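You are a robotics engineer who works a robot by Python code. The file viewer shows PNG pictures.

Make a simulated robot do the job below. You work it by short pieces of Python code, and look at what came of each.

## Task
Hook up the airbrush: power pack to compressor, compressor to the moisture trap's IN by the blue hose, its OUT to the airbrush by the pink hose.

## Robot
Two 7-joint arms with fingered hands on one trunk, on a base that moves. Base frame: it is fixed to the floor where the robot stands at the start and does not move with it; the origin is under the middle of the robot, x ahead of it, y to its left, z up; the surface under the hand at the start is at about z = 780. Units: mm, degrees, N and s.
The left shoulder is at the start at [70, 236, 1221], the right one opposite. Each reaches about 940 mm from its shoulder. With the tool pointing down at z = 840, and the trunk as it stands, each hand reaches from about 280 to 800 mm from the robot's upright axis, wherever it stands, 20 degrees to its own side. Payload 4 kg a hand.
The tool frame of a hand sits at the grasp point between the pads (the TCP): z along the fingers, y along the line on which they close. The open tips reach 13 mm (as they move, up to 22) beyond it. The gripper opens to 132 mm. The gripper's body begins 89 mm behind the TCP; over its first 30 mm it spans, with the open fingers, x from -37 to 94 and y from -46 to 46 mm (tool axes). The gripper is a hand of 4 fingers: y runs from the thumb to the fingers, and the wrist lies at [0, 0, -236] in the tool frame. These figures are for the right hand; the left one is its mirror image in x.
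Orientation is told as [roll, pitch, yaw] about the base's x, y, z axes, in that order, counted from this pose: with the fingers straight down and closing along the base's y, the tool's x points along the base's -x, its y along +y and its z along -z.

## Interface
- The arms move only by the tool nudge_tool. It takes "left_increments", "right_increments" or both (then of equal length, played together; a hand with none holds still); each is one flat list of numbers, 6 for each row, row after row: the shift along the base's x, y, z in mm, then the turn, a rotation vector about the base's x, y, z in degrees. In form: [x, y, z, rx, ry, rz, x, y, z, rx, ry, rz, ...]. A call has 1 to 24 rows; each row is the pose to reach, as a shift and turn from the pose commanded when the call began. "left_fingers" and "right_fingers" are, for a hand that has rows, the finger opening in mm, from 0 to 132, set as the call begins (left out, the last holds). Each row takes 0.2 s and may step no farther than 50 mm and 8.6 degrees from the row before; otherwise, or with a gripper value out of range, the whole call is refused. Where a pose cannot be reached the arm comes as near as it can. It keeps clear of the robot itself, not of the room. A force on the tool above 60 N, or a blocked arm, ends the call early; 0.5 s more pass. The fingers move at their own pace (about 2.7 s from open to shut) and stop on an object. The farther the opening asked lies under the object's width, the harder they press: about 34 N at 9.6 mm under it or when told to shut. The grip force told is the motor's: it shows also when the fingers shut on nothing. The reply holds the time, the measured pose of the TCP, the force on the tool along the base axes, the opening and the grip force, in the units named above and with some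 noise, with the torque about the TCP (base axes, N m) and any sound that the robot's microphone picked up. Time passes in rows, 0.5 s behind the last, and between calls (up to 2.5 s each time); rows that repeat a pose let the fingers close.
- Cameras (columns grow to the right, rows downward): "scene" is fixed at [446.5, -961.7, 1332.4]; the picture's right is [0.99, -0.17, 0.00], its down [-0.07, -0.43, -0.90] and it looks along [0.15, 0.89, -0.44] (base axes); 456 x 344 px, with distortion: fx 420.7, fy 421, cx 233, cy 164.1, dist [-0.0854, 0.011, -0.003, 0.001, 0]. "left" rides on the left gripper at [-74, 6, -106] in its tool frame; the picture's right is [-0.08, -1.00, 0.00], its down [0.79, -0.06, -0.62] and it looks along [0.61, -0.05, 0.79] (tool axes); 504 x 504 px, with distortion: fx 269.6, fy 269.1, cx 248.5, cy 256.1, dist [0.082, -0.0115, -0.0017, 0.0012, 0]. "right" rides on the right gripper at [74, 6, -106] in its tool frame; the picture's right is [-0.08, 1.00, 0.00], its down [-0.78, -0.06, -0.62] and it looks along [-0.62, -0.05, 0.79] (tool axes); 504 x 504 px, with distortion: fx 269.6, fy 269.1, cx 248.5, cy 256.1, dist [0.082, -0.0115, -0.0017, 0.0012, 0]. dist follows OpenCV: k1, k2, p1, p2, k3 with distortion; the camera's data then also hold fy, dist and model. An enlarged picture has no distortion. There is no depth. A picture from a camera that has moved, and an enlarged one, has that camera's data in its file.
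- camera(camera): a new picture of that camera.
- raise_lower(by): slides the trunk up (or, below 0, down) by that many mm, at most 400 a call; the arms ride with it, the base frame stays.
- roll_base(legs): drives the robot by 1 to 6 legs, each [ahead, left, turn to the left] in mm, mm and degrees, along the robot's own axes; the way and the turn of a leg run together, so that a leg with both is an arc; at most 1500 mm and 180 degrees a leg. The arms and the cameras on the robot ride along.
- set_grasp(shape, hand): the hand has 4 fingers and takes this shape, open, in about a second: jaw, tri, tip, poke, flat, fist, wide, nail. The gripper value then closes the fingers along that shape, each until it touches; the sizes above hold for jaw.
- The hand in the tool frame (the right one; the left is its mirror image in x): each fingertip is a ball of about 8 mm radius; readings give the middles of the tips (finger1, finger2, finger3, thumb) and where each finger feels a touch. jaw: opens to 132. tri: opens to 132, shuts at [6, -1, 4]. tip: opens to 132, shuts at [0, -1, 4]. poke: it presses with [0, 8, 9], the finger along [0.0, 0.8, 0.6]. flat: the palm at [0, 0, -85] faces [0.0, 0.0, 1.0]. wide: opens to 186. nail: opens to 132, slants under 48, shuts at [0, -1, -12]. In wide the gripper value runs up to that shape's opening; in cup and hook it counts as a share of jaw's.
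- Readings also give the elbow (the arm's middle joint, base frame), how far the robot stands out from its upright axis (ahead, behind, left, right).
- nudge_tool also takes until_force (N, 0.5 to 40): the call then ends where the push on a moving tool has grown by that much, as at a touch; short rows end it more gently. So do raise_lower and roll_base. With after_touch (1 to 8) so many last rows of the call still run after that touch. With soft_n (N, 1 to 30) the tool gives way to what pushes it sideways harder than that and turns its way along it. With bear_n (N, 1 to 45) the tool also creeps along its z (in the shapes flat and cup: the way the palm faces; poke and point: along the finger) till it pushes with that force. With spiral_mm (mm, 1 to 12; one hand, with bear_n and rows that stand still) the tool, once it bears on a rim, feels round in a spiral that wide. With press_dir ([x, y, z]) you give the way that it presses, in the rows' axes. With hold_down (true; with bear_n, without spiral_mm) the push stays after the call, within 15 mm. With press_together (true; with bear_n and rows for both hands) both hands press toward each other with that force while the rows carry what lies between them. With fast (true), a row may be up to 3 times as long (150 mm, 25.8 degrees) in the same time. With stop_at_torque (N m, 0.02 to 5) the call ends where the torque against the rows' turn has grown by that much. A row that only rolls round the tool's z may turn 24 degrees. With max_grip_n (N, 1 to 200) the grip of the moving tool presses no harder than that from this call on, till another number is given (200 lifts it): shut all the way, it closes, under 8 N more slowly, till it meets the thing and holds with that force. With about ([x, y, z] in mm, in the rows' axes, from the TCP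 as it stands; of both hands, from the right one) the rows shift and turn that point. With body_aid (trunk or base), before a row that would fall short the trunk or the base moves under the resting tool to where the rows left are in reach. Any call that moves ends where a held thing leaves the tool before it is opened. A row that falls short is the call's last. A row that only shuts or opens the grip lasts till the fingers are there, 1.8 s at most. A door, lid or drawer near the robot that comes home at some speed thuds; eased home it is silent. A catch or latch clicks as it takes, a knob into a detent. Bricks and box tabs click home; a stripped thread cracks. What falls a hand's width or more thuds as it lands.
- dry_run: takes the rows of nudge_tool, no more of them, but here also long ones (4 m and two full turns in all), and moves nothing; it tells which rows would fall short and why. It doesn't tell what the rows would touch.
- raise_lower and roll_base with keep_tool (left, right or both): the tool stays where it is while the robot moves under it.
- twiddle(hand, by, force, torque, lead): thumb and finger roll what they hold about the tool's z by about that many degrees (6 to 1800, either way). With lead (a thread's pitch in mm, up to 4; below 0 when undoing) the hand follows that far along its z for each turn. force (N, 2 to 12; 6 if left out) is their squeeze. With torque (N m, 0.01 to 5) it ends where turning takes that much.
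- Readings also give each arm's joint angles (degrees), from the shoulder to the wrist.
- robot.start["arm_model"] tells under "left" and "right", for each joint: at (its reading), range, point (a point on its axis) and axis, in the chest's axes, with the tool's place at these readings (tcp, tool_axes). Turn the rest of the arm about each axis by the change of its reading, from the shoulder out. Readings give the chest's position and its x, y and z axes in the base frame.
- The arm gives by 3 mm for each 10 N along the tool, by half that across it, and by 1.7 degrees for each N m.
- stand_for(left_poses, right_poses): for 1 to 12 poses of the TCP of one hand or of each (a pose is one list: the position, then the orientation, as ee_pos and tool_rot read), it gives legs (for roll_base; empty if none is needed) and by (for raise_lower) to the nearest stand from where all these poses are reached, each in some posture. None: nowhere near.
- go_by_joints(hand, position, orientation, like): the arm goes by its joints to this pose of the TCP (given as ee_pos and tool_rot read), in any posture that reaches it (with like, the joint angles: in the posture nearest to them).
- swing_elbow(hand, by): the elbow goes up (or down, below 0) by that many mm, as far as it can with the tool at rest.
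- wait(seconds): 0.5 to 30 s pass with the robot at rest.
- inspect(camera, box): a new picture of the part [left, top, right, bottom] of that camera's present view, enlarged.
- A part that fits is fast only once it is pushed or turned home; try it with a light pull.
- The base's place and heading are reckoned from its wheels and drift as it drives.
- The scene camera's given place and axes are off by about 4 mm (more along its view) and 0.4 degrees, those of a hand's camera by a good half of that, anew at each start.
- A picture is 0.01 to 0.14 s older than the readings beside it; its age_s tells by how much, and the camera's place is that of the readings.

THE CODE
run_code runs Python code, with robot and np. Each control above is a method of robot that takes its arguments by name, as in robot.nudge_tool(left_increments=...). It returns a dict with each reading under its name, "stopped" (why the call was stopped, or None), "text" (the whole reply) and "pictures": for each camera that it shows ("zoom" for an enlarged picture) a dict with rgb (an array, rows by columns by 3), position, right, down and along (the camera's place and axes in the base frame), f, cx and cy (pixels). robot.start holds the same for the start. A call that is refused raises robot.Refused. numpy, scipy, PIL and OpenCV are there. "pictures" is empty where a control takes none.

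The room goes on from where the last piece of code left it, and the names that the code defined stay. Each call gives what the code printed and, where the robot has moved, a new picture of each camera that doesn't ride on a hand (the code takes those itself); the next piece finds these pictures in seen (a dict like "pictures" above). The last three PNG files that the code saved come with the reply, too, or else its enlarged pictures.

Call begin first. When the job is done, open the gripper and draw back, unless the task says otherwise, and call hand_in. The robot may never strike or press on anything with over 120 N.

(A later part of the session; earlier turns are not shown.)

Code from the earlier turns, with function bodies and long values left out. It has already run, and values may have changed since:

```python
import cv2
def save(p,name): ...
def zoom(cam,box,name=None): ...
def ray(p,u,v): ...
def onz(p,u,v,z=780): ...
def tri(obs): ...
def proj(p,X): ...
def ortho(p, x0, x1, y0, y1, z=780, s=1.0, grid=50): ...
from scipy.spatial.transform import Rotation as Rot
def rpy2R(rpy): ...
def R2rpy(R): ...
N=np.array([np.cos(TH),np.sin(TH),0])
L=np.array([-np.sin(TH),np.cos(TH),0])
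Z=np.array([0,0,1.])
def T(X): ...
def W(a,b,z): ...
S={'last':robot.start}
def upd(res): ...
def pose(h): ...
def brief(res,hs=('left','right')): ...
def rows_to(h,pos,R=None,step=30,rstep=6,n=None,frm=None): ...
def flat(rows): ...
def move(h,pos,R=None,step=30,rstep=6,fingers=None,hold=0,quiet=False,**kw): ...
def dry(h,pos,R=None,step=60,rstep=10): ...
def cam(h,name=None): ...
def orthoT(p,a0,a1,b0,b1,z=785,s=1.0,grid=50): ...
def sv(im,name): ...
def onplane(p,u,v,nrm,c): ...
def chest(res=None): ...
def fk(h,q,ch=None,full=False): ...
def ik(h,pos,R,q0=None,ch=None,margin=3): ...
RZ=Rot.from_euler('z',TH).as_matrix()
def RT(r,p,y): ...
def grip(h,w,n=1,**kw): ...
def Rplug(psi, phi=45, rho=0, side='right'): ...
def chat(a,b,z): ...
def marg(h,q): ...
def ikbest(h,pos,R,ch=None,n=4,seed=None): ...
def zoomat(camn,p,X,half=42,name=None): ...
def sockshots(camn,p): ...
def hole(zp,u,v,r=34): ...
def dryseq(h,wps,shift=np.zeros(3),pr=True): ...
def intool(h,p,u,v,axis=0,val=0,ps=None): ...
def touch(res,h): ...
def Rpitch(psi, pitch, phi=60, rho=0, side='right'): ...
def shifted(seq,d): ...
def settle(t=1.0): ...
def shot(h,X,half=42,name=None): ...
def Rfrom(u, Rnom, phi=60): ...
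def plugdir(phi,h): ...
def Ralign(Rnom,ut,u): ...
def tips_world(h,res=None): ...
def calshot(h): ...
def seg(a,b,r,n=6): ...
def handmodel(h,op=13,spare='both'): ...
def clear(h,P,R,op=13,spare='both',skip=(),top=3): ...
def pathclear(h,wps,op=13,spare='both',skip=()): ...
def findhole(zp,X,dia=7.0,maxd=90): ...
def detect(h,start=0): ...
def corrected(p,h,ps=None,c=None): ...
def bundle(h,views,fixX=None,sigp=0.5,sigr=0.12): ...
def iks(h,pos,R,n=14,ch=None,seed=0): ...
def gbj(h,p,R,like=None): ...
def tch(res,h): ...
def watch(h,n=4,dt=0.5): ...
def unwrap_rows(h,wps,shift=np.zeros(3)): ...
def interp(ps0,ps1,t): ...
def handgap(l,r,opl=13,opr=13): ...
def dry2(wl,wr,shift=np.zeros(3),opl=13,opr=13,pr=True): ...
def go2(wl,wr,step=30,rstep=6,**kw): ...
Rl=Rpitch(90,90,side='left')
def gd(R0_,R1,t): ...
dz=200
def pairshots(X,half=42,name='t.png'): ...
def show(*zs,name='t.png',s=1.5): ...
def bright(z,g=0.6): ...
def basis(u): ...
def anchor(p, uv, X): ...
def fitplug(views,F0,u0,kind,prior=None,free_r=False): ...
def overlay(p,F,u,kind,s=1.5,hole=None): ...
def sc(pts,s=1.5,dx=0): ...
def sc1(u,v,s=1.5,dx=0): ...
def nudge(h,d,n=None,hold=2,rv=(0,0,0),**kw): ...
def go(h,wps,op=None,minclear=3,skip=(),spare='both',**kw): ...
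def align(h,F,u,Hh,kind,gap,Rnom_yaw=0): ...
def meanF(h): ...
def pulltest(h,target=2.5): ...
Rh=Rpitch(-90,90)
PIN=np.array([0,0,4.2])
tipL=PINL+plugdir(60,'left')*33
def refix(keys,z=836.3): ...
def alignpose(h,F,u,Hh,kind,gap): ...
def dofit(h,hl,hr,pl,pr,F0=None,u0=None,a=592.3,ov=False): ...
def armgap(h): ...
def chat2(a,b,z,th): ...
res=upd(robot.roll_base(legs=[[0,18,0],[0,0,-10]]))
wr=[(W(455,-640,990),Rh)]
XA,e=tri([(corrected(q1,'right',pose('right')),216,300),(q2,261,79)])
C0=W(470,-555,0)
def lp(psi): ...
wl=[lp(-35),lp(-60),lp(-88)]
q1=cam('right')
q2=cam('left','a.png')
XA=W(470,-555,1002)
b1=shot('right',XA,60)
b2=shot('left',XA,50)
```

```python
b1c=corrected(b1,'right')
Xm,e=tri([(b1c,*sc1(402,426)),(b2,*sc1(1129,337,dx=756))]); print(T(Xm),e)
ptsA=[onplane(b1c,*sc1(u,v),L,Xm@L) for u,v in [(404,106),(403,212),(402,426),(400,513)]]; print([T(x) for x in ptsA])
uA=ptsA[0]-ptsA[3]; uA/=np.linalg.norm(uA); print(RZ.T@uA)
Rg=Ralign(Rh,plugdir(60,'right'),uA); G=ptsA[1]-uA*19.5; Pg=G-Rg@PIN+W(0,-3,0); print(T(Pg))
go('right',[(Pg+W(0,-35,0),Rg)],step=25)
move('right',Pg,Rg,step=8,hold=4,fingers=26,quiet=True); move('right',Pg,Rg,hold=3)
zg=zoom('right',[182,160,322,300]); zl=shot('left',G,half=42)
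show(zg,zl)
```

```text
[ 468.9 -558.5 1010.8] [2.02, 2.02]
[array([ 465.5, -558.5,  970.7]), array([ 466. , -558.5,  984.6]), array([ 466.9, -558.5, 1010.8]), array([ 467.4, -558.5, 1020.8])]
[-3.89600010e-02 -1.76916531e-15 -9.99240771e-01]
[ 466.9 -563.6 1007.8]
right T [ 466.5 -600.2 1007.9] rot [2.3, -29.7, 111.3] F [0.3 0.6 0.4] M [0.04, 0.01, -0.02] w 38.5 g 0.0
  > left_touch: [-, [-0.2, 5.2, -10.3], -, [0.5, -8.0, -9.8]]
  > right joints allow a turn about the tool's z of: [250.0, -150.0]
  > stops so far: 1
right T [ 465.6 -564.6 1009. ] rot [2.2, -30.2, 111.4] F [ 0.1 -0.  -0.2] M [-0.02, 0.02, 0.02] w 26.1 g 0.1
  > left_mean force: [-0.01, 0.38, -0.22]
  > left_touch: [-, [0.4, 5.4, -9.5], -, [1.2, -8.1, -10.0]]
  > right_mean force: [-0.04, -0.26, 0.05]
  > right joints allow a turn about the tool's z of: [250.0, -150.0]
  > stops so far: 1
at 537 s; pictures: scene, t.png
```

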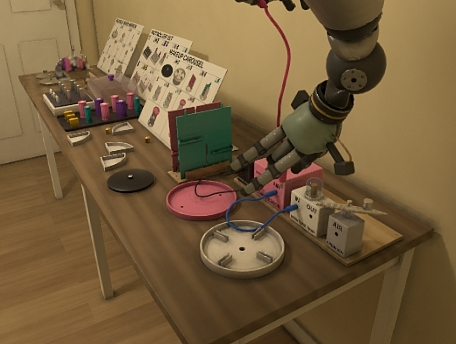

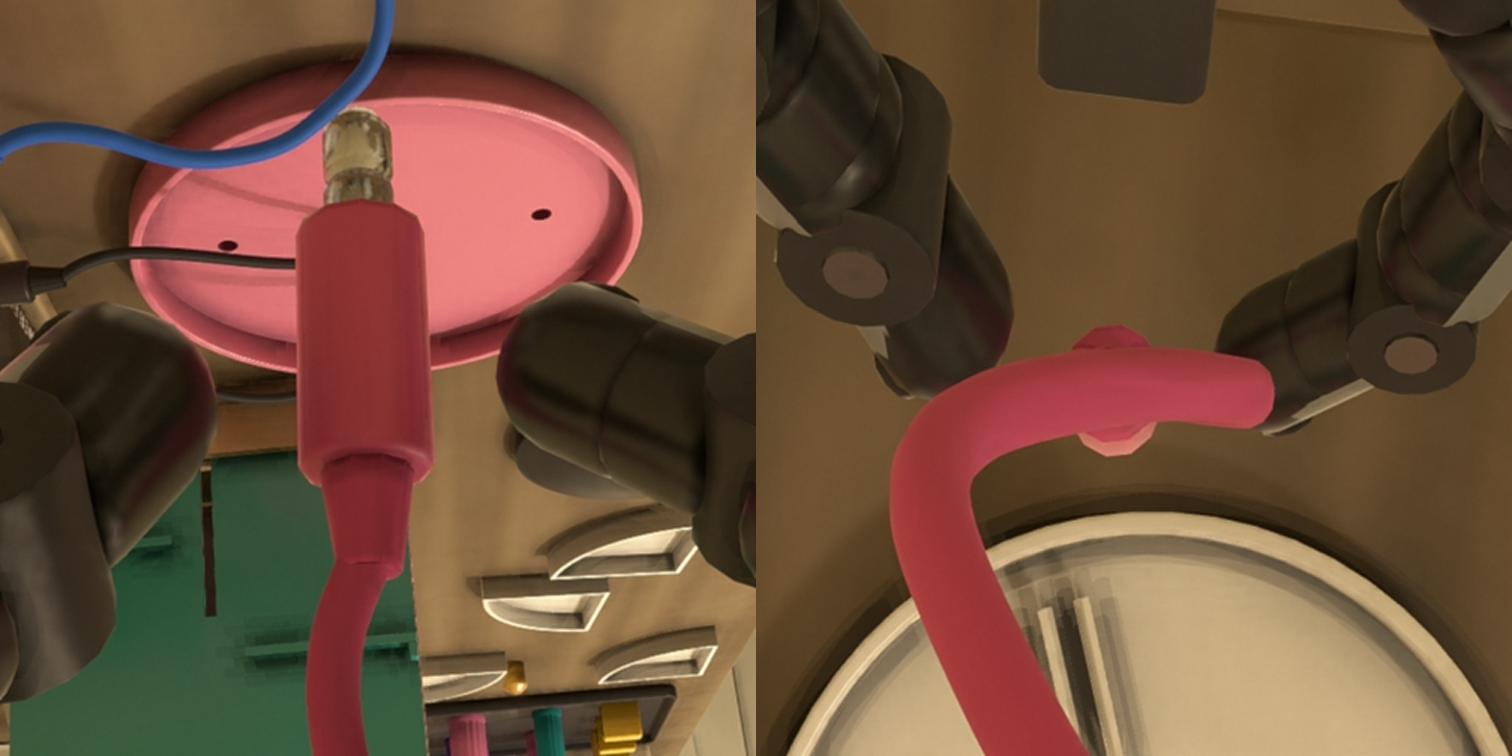

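```python
nudge('right',(-0.3,4.6,0.8),n=1,hold=4)
zg=zoom('right',[182,160,322,300]); zl=shot('left',G,half=42)
def drawballs(p,h,s=1.5):
    im=cv2.resize(bright(p,0.7),None,fx=s,fy=s,interpolation=cv2.INTER_CUBIC); tw=tips_world(h); th=np.linspace(0,2*np.pi,40)
    for c,r in ((tw[1],8),(tw[3],9)):
        d=c-np.array(p['position']); d/=np.linalg.norm(d); e1=np.cross(d,N); e1/=np.linalg.norm(e1); e2=np.cross(d,e1)
        q=proj(p,c+r*(np.outer(np.cos(th),e1)+np.outer(np.sin(th),e2))); cv2.polylines(im,[np.round(((q+.5)*s-.5)*16).astype(np.int32)],True,(0,255,0),1,cv2.LINE_AA,shift=4)
        print(np.round((proj(p,c)[0]+.5)*s-.5))
    return im
sv(np.hstack([cv2.resize(zg['rgb'],None,fx=1.5,fy=1.5,interpolation=cv2.INTER_CUBIC),drawballs(zl,'right')]),'t.png')
```

```text
[557. 417.]
[224. 369.]
at 538 s; pictures: scene, t.png
```

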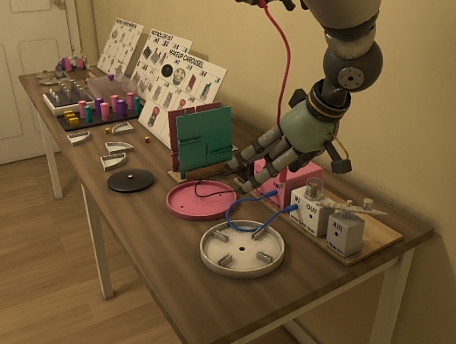

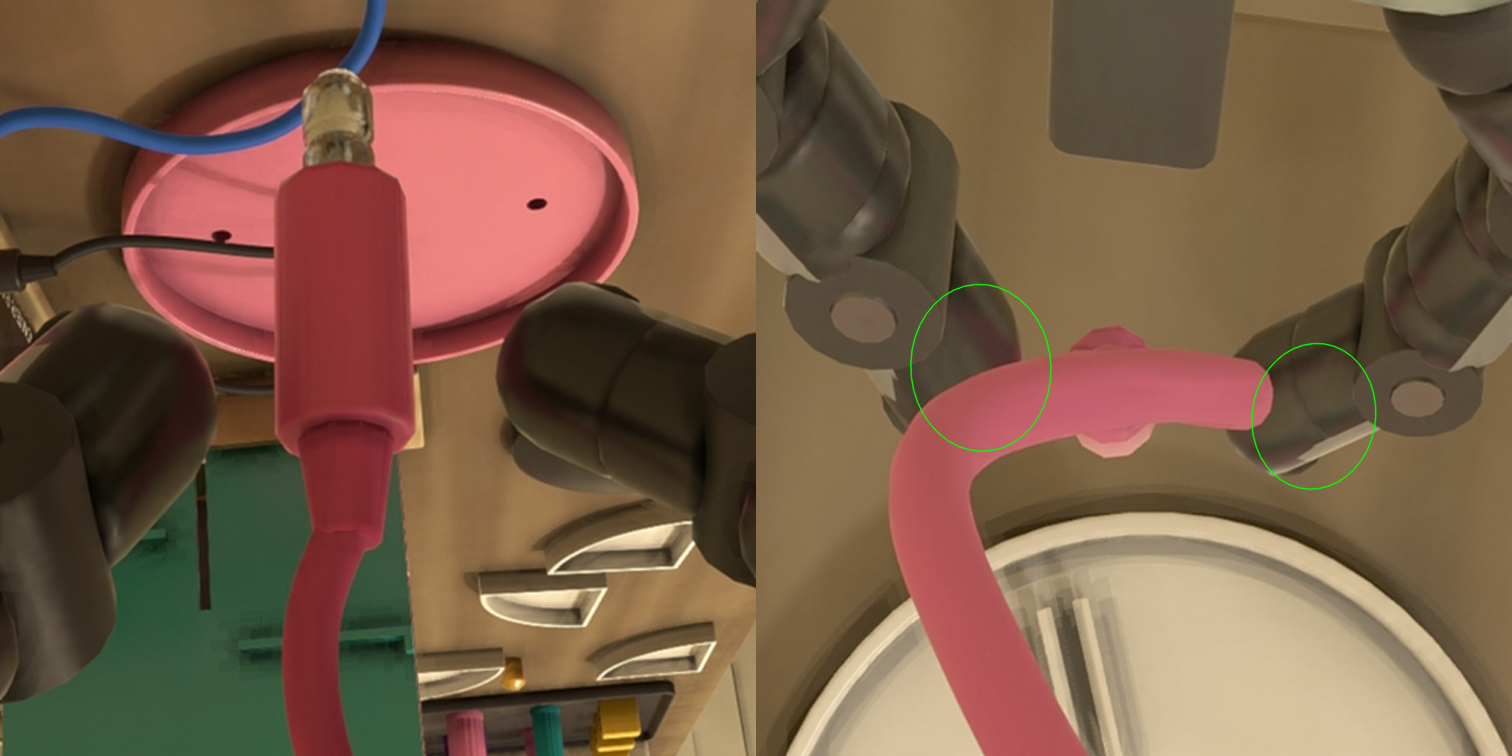

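```python
nudge('right',(0.9,1.2,-1.2),n=1,hold=2)
res=grip('right',0,n=1,max_grip_n=7); brief(res,['right']); touch(res,'right')
zgA=zoom('right',[182,160,322,300]); zl=shot('left',G,half=42)
show(zgA,bright(zl,0.7))
```

```text
right T [ 465.5 -559.  1009.9] rot [2.2, -30.2, 111.4] F [-1.1 -0.1  0.7] M [-0.01, 0.01, -0.01] w 9.6 g 6.9
  > left_mean force: [0.16, 0.01, -0.21]
  > left_touch: [-, [0.3, 5.6, -10.4], -, [1.3, -8.1, -9.5]]
  > right_mean force: [-0.11, -0.23, -0.24]
  > right_touch: [-, [-0.3, 6.4, 4.7], -, [0.2, -6.5, 4.5]]
  > right joints allow a turn about the tool's z of: [250.0, -150.0]
  > stops so far: 1
['right_fingertips: [[23.7, 92.2, -3.6], [0.1, 11.7, 4.8], [-22.7, 91.9, -3.6], [0.2, -14.4, 2.5]]', 'right_touch: [-, [-0.3, 6.4, 4.7], -, [0.2, -6.5, 4.5]]']
at 540 s; pictures: scene, t.png
```

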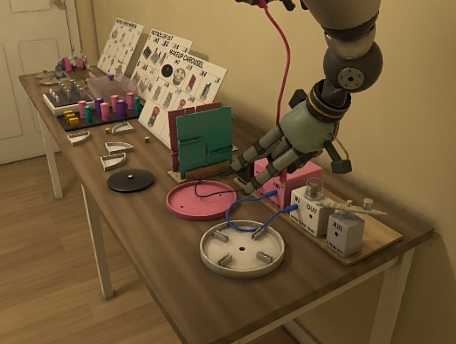

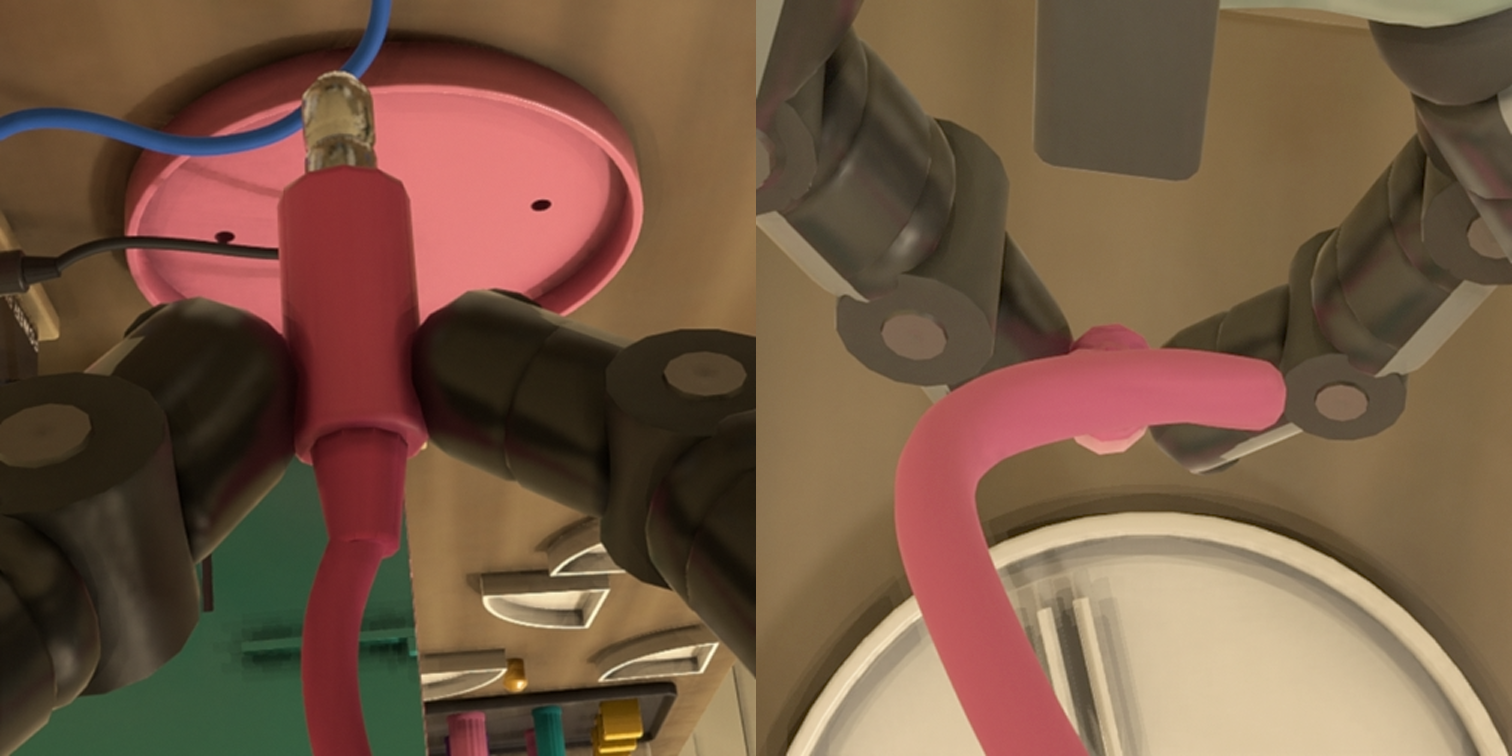

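```python
wr=[(W(470,-640,1100),Rpitch(-70,60)),(W(480,-660,1190),Rpitch(-38,25)),(W(485,-620,1260),Rpitch(-5,5)),(W(475,-585,1275),Rpitch(-5,5))]
wl=[(W(450,-450,1220),Rplug(-75,25,0,'left')),(W(430,-450,1140),Rplug(-60,35,0,'left')),(W(420,-470,1090),Rplug(-55,42,0,'left')),(W(410,-510,1050),Rplug(-50,45,0,'left'))]
if dry2(wl,wr):
    go2(wl,wr,step=30,rstep=7)
    cam('right','b.png');cam('left','a.png')
```

```text
every row is in reach
gap,dist [(87, 226), (69, 222), (76, 236), (87, 246)]
L [('dome', 293, 20), ('dome', 231, 20), ('dome', 192, 20), ('dome', 168, 20)]
R [('brush', 145, 10), ('cup', 232, 10), ('cup', 304, 10), ('cup', 362, 10)]
left T [ 409.2 -508.9 1051.6] rot [-0.1, -45.1, -27.5] F [ 0.1  0.1 -0.7] M [-0.01, -0.02, -0.01] w 6.0 g 7.2
right T [ 475.8 -581.7 1273. ] rot [-0.1, 55.4, -162.8] F [-0.1  0.1 -0.3] M [0.01, -0.01, 0.0] w 9.9 g 7.2
  > left_touch: [-, [-1.1, 4.7, -3.9], -, [-1.3, -7.9, -4.1]]
  > right_touch: [-, [0.0, 6.4, 5.2], -, [0.5, -5.7, 4.1]]
  > left joints allow a turn about the tool's z of: [20.0, -360.0]
  > right joints allow a turn about the tool's z of: [270.0, -90.0]
  > stops so far: 1
[96.0, 26.5, -130.9, 113.5, -11.4, -34.9, -155.6] [124.6, 20.6, -122.0, 120.4, -60.4, -36.6, -87.3]
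at 546 s; pictures: scene, b.png, a.png
```

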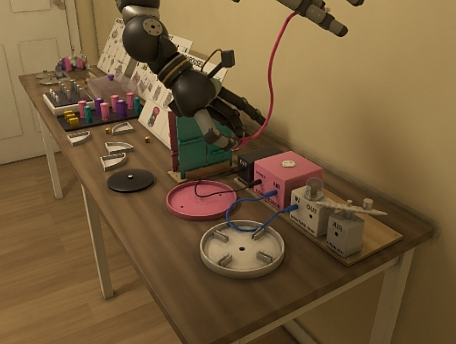

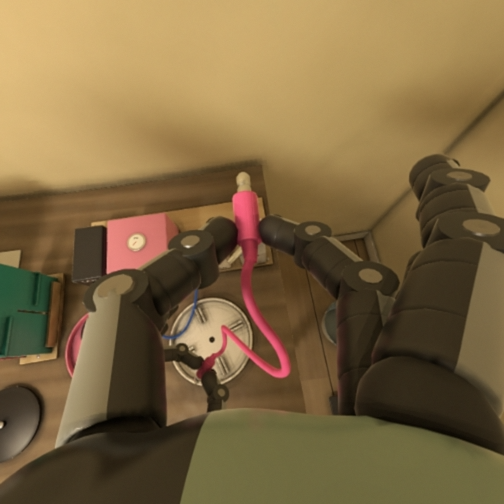

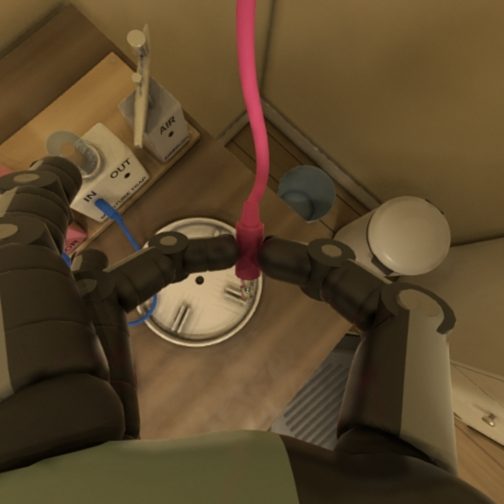

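```python
res=grip('right',0,n=1,max_grip_n=10)
res=upd(robot.nudge_tool(left_increments=[0.]*6,left_fingers=45,max_grip_n=200)); brief(res)
go('left',[(W(385,-460,1050),Rplug(-30,35,0,'left'))])
upd(robot.set_grasp(shape='tip',hand='left'))
go('left',[(W(400,-440,1020),Rplug(30,10,-20,'left')),(W(440,-490,990),Rl)],rstep=8,fingers=40); print(S['last']['left_joint angles'])
grip('right',0,n=1,max_grip_n=7)
q1=cam('left','a.png');q2=cam('right','b.png')
zg4=zoom('right',[182,160,322,300]); show(zgA,zg4,s=1)
```

```text
left T [ 409.3 -508.9 1051.8] rot [-0.1, -45.1, -27.5] F [-0.5  0.8  0. ] M [0.0, 0.02, 0.0] w 42.7 g 0.1
right T [ 475.6 -581.8 1273.1] rot [-0.1, 55.4, -162.8] F [ 0.  -0.2  0.6] M [0.0, -0.03, -0.01] w 9.3 g 10.3
  > left_mean force: [-0.2, 0.03, -0.3]
  > right_mean force: [-0.18, -0.08, -0.29]
  > right_touch: [-, [-0.5, 5.8, 5.2], -, [-0.2, -7.4, 3.4]]
  > left joints allow a turn about the tool's z of: [20.0, -360.0]
  > stops so far: 1
left T [ 386.2 -461.3 1048.2] rot [-0.3, -35.4, -7.4] F [ 0.6 -0.5  0.4] M [0.01, 0.04, -0.01] w 43.0 g 0.1
  > right_touch: [-, [0.1, 5.8, 4.3], -, [-0.8, -6.3, 4.1]]
  > left joints allow a turn about the tool's z of: [70.0, -320.0]
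  > stops so far: 1
left T [ 440.2 -491.   987.6] rot [0.1, 30.0, 112.7] F [-0.9 -0.2 -0.8] M [0.0, 0.01, 0.0] w 39.8 g 0.1
  > right_touch: [-, [0.7, 5.7, 4.3], -, [0.3, -6.3, 4.0]]
  > left joints allow a turn about the tool's z of: [170.0, -230.0]
  > stops so far: 1
[72.5, 28.0, -93.9, 81.7, -49.3, 1.7, -31.3]
at 557 s; pictures: scene, a.png, b.png, t.png
```

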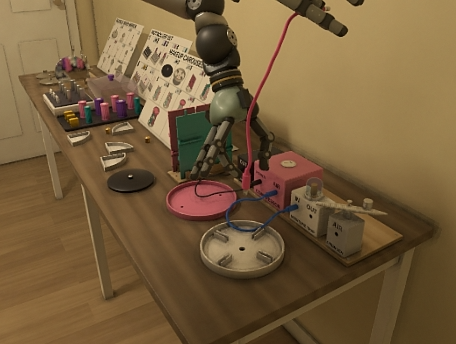

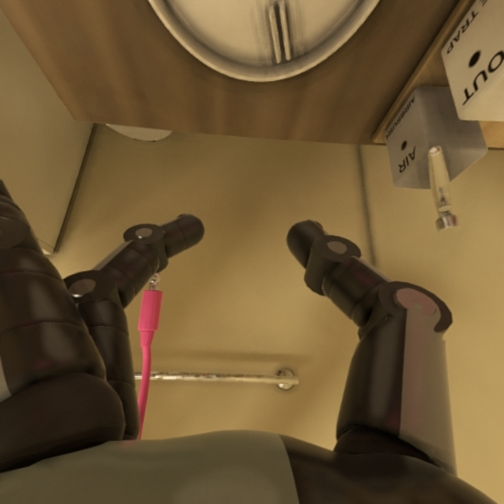

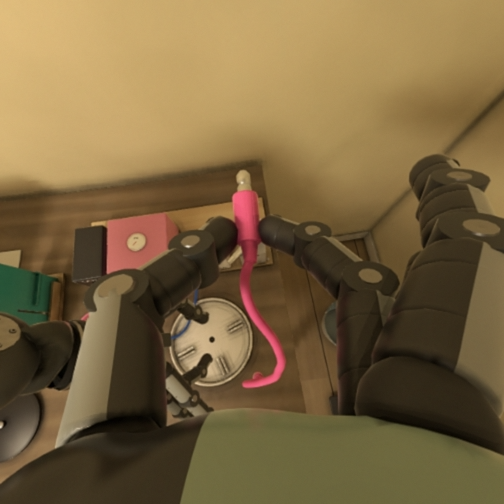

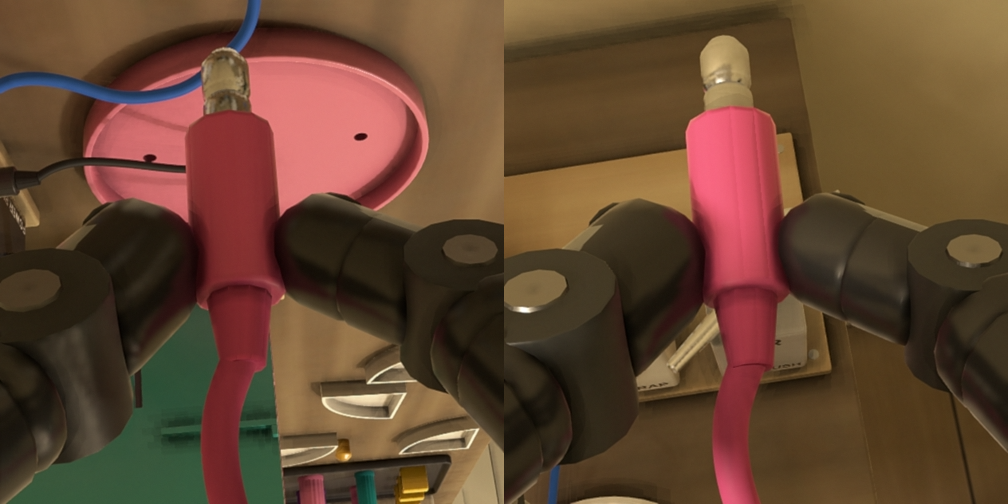

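```python
XB,e=tri([(q1,150,310),(corrected(q2,'right',pose('right')),258,378)]); print(T(XB),e)
Rl2=Rpitch(158,90,side='left'); dback=Rot.from_euler('z',158,degrees=True).as_matrix()@N
wl=[(W(330,-480,995),Rpitch(115,90,side='left')),(XB+dback*75+Z*0,Rl2)]
print(handgap(wl[1],pose('right')))
dryseq('left',wl+[(XB,Rl2)])
go('left',wl,rstep=8); print(S['last']['left_joint angles'])
settle(0.5)
b1=shot('left',XB,46); b2=shot('right',XB)
show(b1,b2,s=1.5)
```

```text
[ 381.2 -565.2 1011.2] [1.48, 1.48]
84.5672361167808
every row is in reach
left T [ 311.6 -537.1 1009.2] rot [-0.4, 29.9, -179.7] F [ 0.   0.3 -0.3] M [-0.02, -0.01, -0.04] w 39.8 g 0.0
  > right_touch: [-, [-0.4, 8.4, 3.7], -, [0.5, -6.2, 4.4]]
  > left joints allow a turn about the tool's z of: [280.0, -90.0]
  > stops so far: 1
[69.5, 7.5, -96.3, 106.1, -84.2, -52.2, 84.0]
at 561 s; pictures: scene, t.png
```

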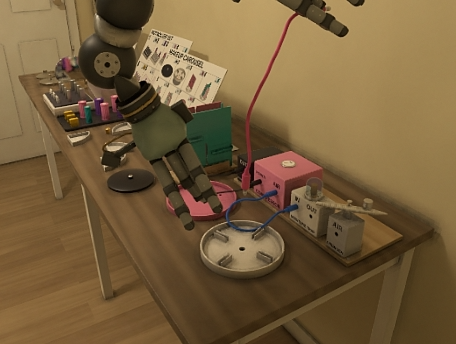

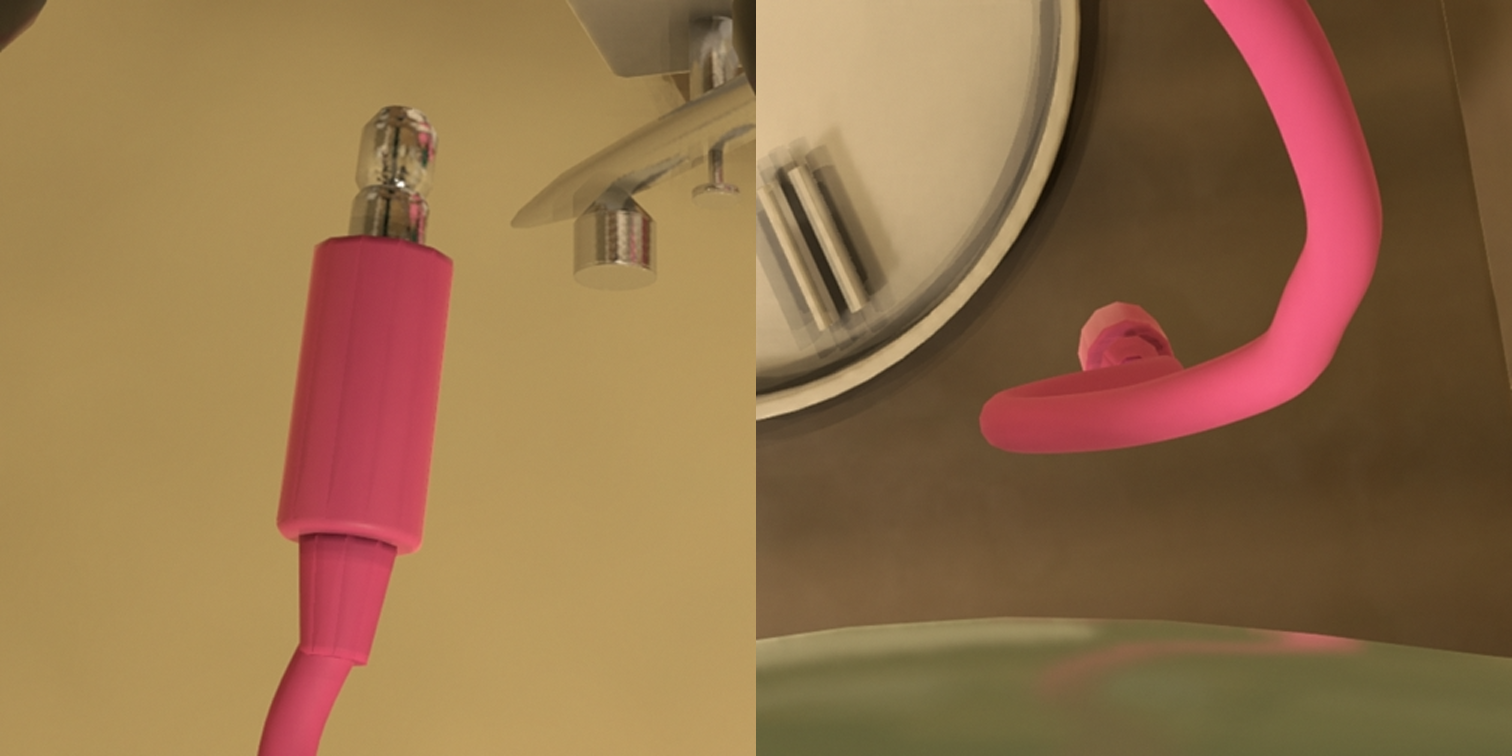

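```python
b2c=corrected(b2,'right')
Xr,e=tri([(b1,*sc1(349,535)),(b2c,*sc1(1131,367,dx=756))]); print(T(Xr),e)
Xf,e=tri([(b1,*sc1(384,253)),(b2c,*sc1(1122,348,dx=756))]); print(T(Xf),e)
uB=Xf-Xr; print(np.linalg.norm(uB)); uB/=np.linalg.norm(uB); print(RZ.T@uB)
RgL=Ralign(Rl2,plugdir(60,'left'),uB); GB=Xf-uB*19.5; PgL=GB-RgL@np.array([0,-0.3,4.0])+dback*1.0; print(T(PgL))
go('left',[(PgL+dback*35,RgL)],step=25)
move('left',PgL,RgL,step=8,hold=4,fingers=27,quiet=True); move('left',PgL,RgL,hold=3)
zgl=zoom('left',[178,160,318,300]); zr=shot('right',GB,half=42)
sv(np.hstack([cv2.resize(zgl['rgb'],None,fx=1.5,fy=1.5,interpolation=cv2.INTER_CUBIC),drawballs(corrected(zr,'right'),'left')]),'t.png')
```

```text
[ 381.5 -566.4 1025. ] [0.64, 0.64]
[ 381.1 -564.1  999.6] [0.65, 0.65]
25.52848072255479
[-0.01596584  0.08948504 -0.99586019]
[ 378.5 -565.3 1022.5]
left T [ 346.2 -551.2 1020.3] rot [-4.5, 27.2, 178.0] F [-0.8  0.2 -0.8] M [0.03, 0.02, 0.0] w 39.8 g 0.2
  > right_touch: [-, [-0.2, 7.7, 4.0], -, [0.3, -5.8, 4.3]]
  > left joints allow a turn about the tool's z of: [260.0, -90.0]
  > stops so far: 1
left T [ 378.4 -565.8 1022.2] rot [-5.1, 27.0, 178.4] F [-0.2  0.4 -0.3] M [-0.02, -0.02, -0.01] w 27.1 g 0.1
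  > left_mean force: [-0.54, -0.24, 0.17]
  > right_mean force: [0.44, -0.03, 0.01]
  > right_touch: [-, [-0.1, 6.8, 3.8], -, [0.3, -6.2, 4.3]]
  > left joints allow a turn about the tool's z of: [10.0, -20.0]
  > stops so far: 1
[529. 417.]
[218. 329.]
at 566 s; pictures: scene, t.png
```

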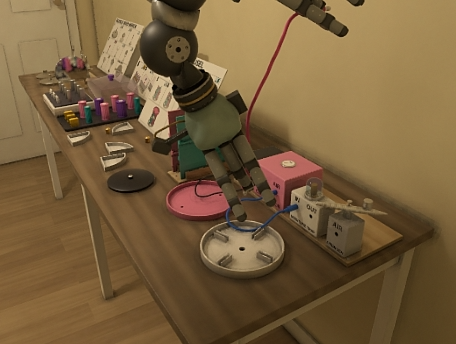

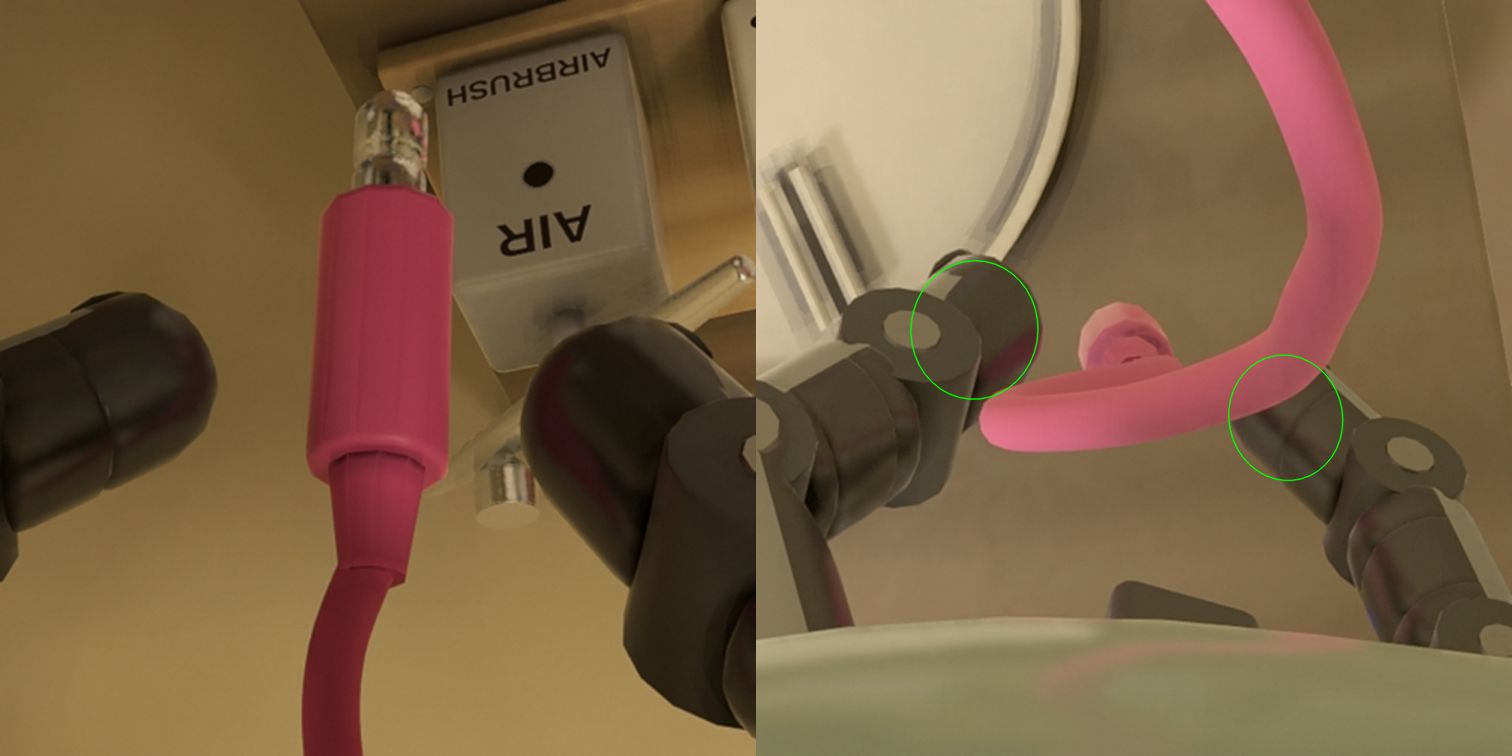

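```python
P,R=pose('left'); d=-R[:,1]*0.9+Z*0.8
nudge('left',T(d),n=1,hold=1)
res=grip('left',0,n=1,max_grip_n=8); brief(res); touch(res,'left')
zgl2=zoom('left',[178,160,318,300]); zg5=zoom('right',[182,160,322,300]); show(zgl2,zg5,s=1)
RLi=Rplug(0,60,23,'left'); l0=pose('left')
wl=[(W(400,-520,1060),Rpitch(115,80,side='left')),(W(440,-500,1075),gd(Rpitch(90,90,side='left'),RLi,0.35)),(W(480,-505,1085),gd(Rpitch(90,90,side='left'),RLi,0.68)),(W(510,-508,1080),RLi)]
wr=[(W(475,-610,1270),Rplug(-3,58)),(W(480,-650,1240),Rplug(3,60)),(W(490,-680,1180),Rplug(10,60,-5)),(W(490,-682,1100),Rplug(13,60,-8))]
dry2(wl,wr)
print(dry2(wl+[(W(577,-505,839+dz),RLi)],wr+[(W(505,-672,885+dz),Rplug(13,60,-8))]))
```

```text
left T [ 378.1 -565.7 1023.4] rot [-5.1, 27.0, 178.4] F [ 0.6 -0.2 -0.3] M [0.01, 0.01, -0.01] w 11.4 g 7.5
right T [ 475.3 -583.5 1274.8] rot [-0.2, 55.4, -162.9] F [-0.3  0.4  0.2] M [0.01, -0.02, -0.03] w 9.9 g 6.2
  > left_mean force: [0.14, 0.04, -0.16]
  > left_touch: [-, [-1.0, 5.7, 3.8], -, [1.1, -7.8, 4.6]]
  > right_mean force: [-0.11, -0.05, -0.24]
  > right_touch: [-, [0.5, 6.8, 4.1], -, [-0.4, -5.9, 4.2]]
  > left joints allow a turn about the tool's z of: [0.0, -20.0]
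  > stops so far: 1
['left_fingertips: [[-23.4, 88.9, -0.2], [-0.2, 10.9, 5.4], [22.8, 92.5, -3.5], [0.3, -14.9, 2.7]]', 'left_touch: [-, [-1.0, 5.7, 3.8], -, [1.1, -7.8, 4.6]]']
every row is in reach
gap,dist [(17, 240), (45, 227), (22, 199), (23, 176)]
L [('white', 208, 10), ('dome', 204, 10), ('dome', 189, 10), ('dome', 168, 10)]
R [('dome', 371, 10), ('cup', 346, 10), ('cup', 294, 10), ('cup', 230, 10)]
every row is in reach
gap,dist [(17, 240), (45, 227), (22, 199), (23, 176), (30, 188)]
L [('white', 208, 10), ('dome', 204, 10), ('dome', 189, 10), ('dome', 168, 10), ('dome', 107, 10)]
R [('dome', 371, 10), ('cup', 346, 10), ('cup', 294, 10), ('cup', 230, 10), ('cup', 208, 10)]
True
at 568 s; pictures: scene, t.png
```

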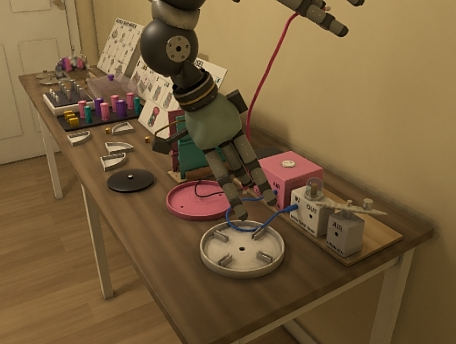

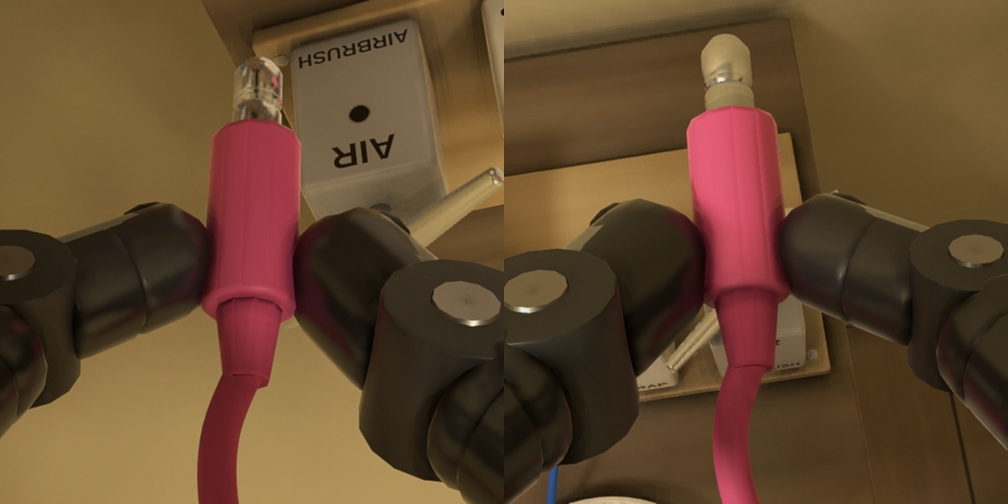

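```python
go2(wl,wr,step=30,rstep=7,max_grip_n=11,left_fingers=0,right_fingers=0)
res=upd(robot.raise_lower(by=-200)); brief(res)
HN=refix(['IN','OUT','AIRb'])
cam('right','b.png');cam('left','a.png');
```

```text
left T [ 510.8 -508.7 1081.3] rot [39.9, -52.6, -11.6] F [-1.1  0.4 -0.1] M [0.01, -0.01, -0.01] w 9.5 g 10.9
right T [ 489.5 -682.8 1100.9] rot [-15.5, 59.1, -157.6] F [-0.1  0.8  0. ] M [0.02, 0.01, -0.01] w 9.3 g 11.3
  > left_touch: [-, [-1.1, 5.8, 3.6], -, [1.2, -7.5, 4.3]]
  > right_touch: [-, [-0.2, 6.0, 5.3], -, [-0.6, -6.6, 2.8]]
  > left joints allow a turn about the tool's z of: [90.0, -250.0]
  > right joints allow a turn about the tool's z of: [360.0, -10.0]
  > stops so far: 1
[91.8, -19.5, -134.3, 73.9, -81.2, -40.7, -77.3] [91.7, 51.7, -131.4, 108.1, 10.9, -27.5, -167.8]
left T [ 509.5 -507.3  880.8] rot [39.7, -52.8, -11.3] F [ 0.5 -0.  -0.7] M [0.0, 0.0, 0.04] w 9.4 g 10.9
right T [ 488.6 -681.9  900.8] rot [-15.5, 59.1, -157.6] F [-0.3 -0.2 -1.2] M [0.01, 0.0, -0.02] w 9.3 g 10.9
  > left_touch: [-, [-0.8, 5.4, 5.2], -, [0.7, -7.3, 4.6]]
  > right_touch: [-, [0.0, 5.7, 5.0], -, [0.2, -5.5, 3.0]]
  > stops so far: 1
OUT [ 591.5 -505.7  836.3] 0.7
AIRb [ 591.9 -582.4  836.3] 0.74
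at 579 s; pictures: scene, b.png, a.png
```

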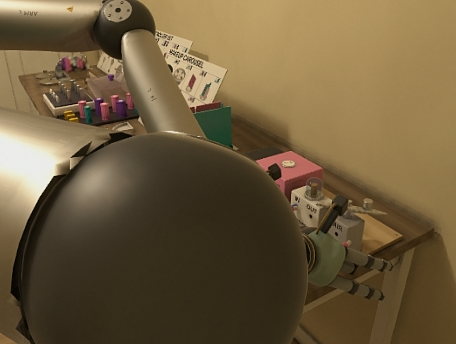

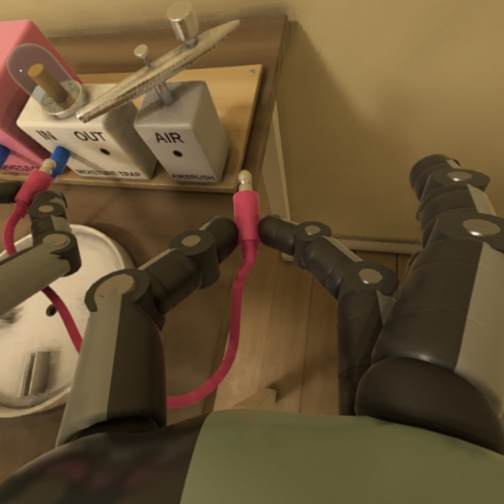

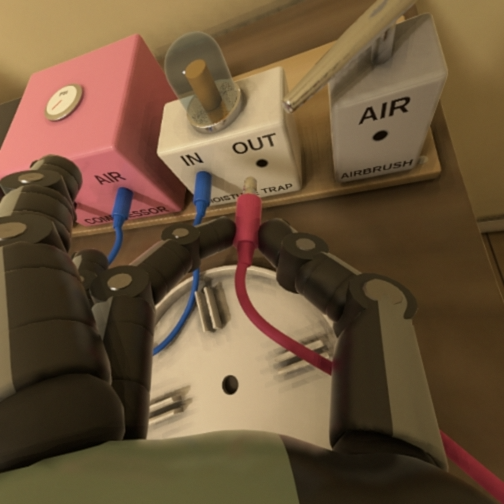

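```python
print('right elbow',T(S['last']['right_elbow']))
HO=HN['OUT']; Pl=HO-N*18-RLi@tipL
tr=(W(510,-668,885),Rplug(13,60,-8))
print(clear('left',Pl,RLi),handgap((Pl,RLi),tr))
go2([(Pl,RLi)],[tr],step=15)
settle(0.5)
aL,aR=pairshots(HO-N*25,54)
show(bright(aL,0.8),bright(aR,0.8))
```

```text
right elbow [  87.8 -947.6 1235.3]
[('hose4', 15, 21), ('white', 21, 13), ('plug4', 24, 0)] 39.982652366090036
left T [ 537.9 -506.8  838.7] rot [40.9, -53.1, -12.0] F [ 0.7 -0.3 -0.8] M [-0.01, 0.0, -0.02] w 9.4 g 11.3
right T [ 512.3 -667.7  885.4] rot [-15.6, 59.0, -158.3] F [0.  0.1 0. ] M [-0.01, 0.03, -0.05] w 9.3 g 11.4
  > left_touch: [-, [-0.6, 5.6, 5.3], -, [0.9, -7.2, 4.3]]
  > right_touch: [-, [-0.7, 7.0, 4.9], -, [0.5, -6.4, 3.6]]
  > left joints allow a turn about the tool's z of: [90.0, -360.0]
  > right joints allow a turn about the tool's z of: [360.0, -10.0]
  > stops so far: 1
[81.3, -14.6, -127.6, 62.2, -75.0, -52.8, -93.2] [89.9, 46.7, -130.8, 103.4, 11.2, -28.1, -165.0]
at 580 s; pictures: scene, t.png
```

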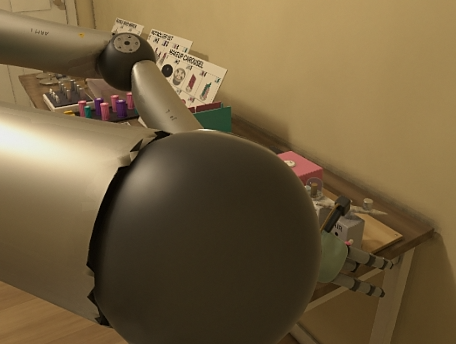

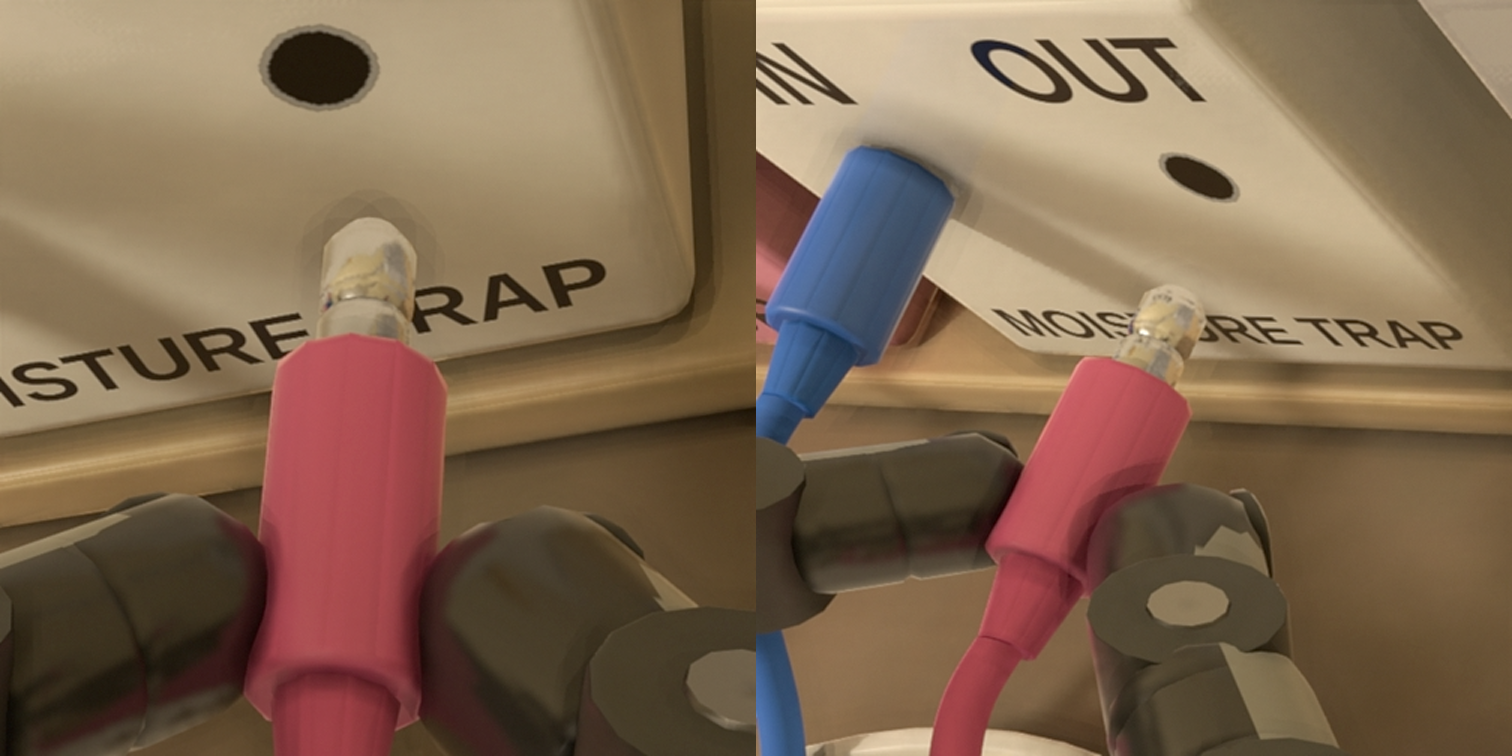

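```python
F,u,Hh=dofit('left',(319.5,67.5),(1199,177),
  [('side',271,400),('side',260,510),('side',447,410),('side',439,520),('side',245,685),('tside',322,270),('tside',417,275),('tip',371,217),('front',356,334)],
  [('side',1068,383),('side',1030,455),('side',990,535),('side',1185,425),('side',1160,478),('tside',1137,308),('tside',1200,330),('tip',1180,285),('front',1140,367)],a=591.6,ov=True)
tl=alignpose('left',F,u,Hh,'hose',6)
print(handgap(tl,tr),clear('left',tl[0]+N*20,tl[1]))
if dryseq('left',[tl,(tl[0]+N*27,tl[1])]):
    move('left',tl[0],tl[1],step=5,rstep=2,hold=4)
    aL,aR=pairshots(Hh-N*20,54)
    show(bright(aL,0.8),bright(aR,0.8))
```

```text
res [-0.4 -0.2 -0.4 -1.6 -0.8 -0.5  0.7  0.7 -0.5 -0.8  0.  -0.3 -0.7 -0.6
 -0.5 -0.9  0.3 -0.5  0.  -0.3]
sd [0.2  0.1  0.14] [0.5 0.6] []
hole [ 591.6 -505.9  837.7] front [ 560.6 -510.8  838.4] nominal [ 560.7 -506.5  836.6] tip-hole [-17.2  -4.9   0.1] dir [ 0.999 -0.007 -0.046]
41.93933045911456 [('trap', 11, 10), ('hose4', 11, 22), ('plug4', 12, 3)]
every row is in reach
left T [ 549.6 -502.7  835.6] rot [42.9, -54.9, -13.5] F [-0.6  0.7  0.5] M [0.0, 0.0, 0.04] w 9.4 g 10.9
  > left_mean force: [0.18, -0.01, -0.14]
  > left_touch: [-, [-0.8, 5.9, 4.3], -, [1.5, -7.1, 3.9]]
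  > right_mean force: [-0.43, -0.25, -0.08]
  > right_touch: [-, [0.6, 7.2, 4.9], -, [-0.3, -5.5, 3.0]]
  > left joints allow a turn about the tool's z of: [90.0, -360.0]
  > stops so far: 1
at 582 s; pictures: scene, ov.png, t.png
```

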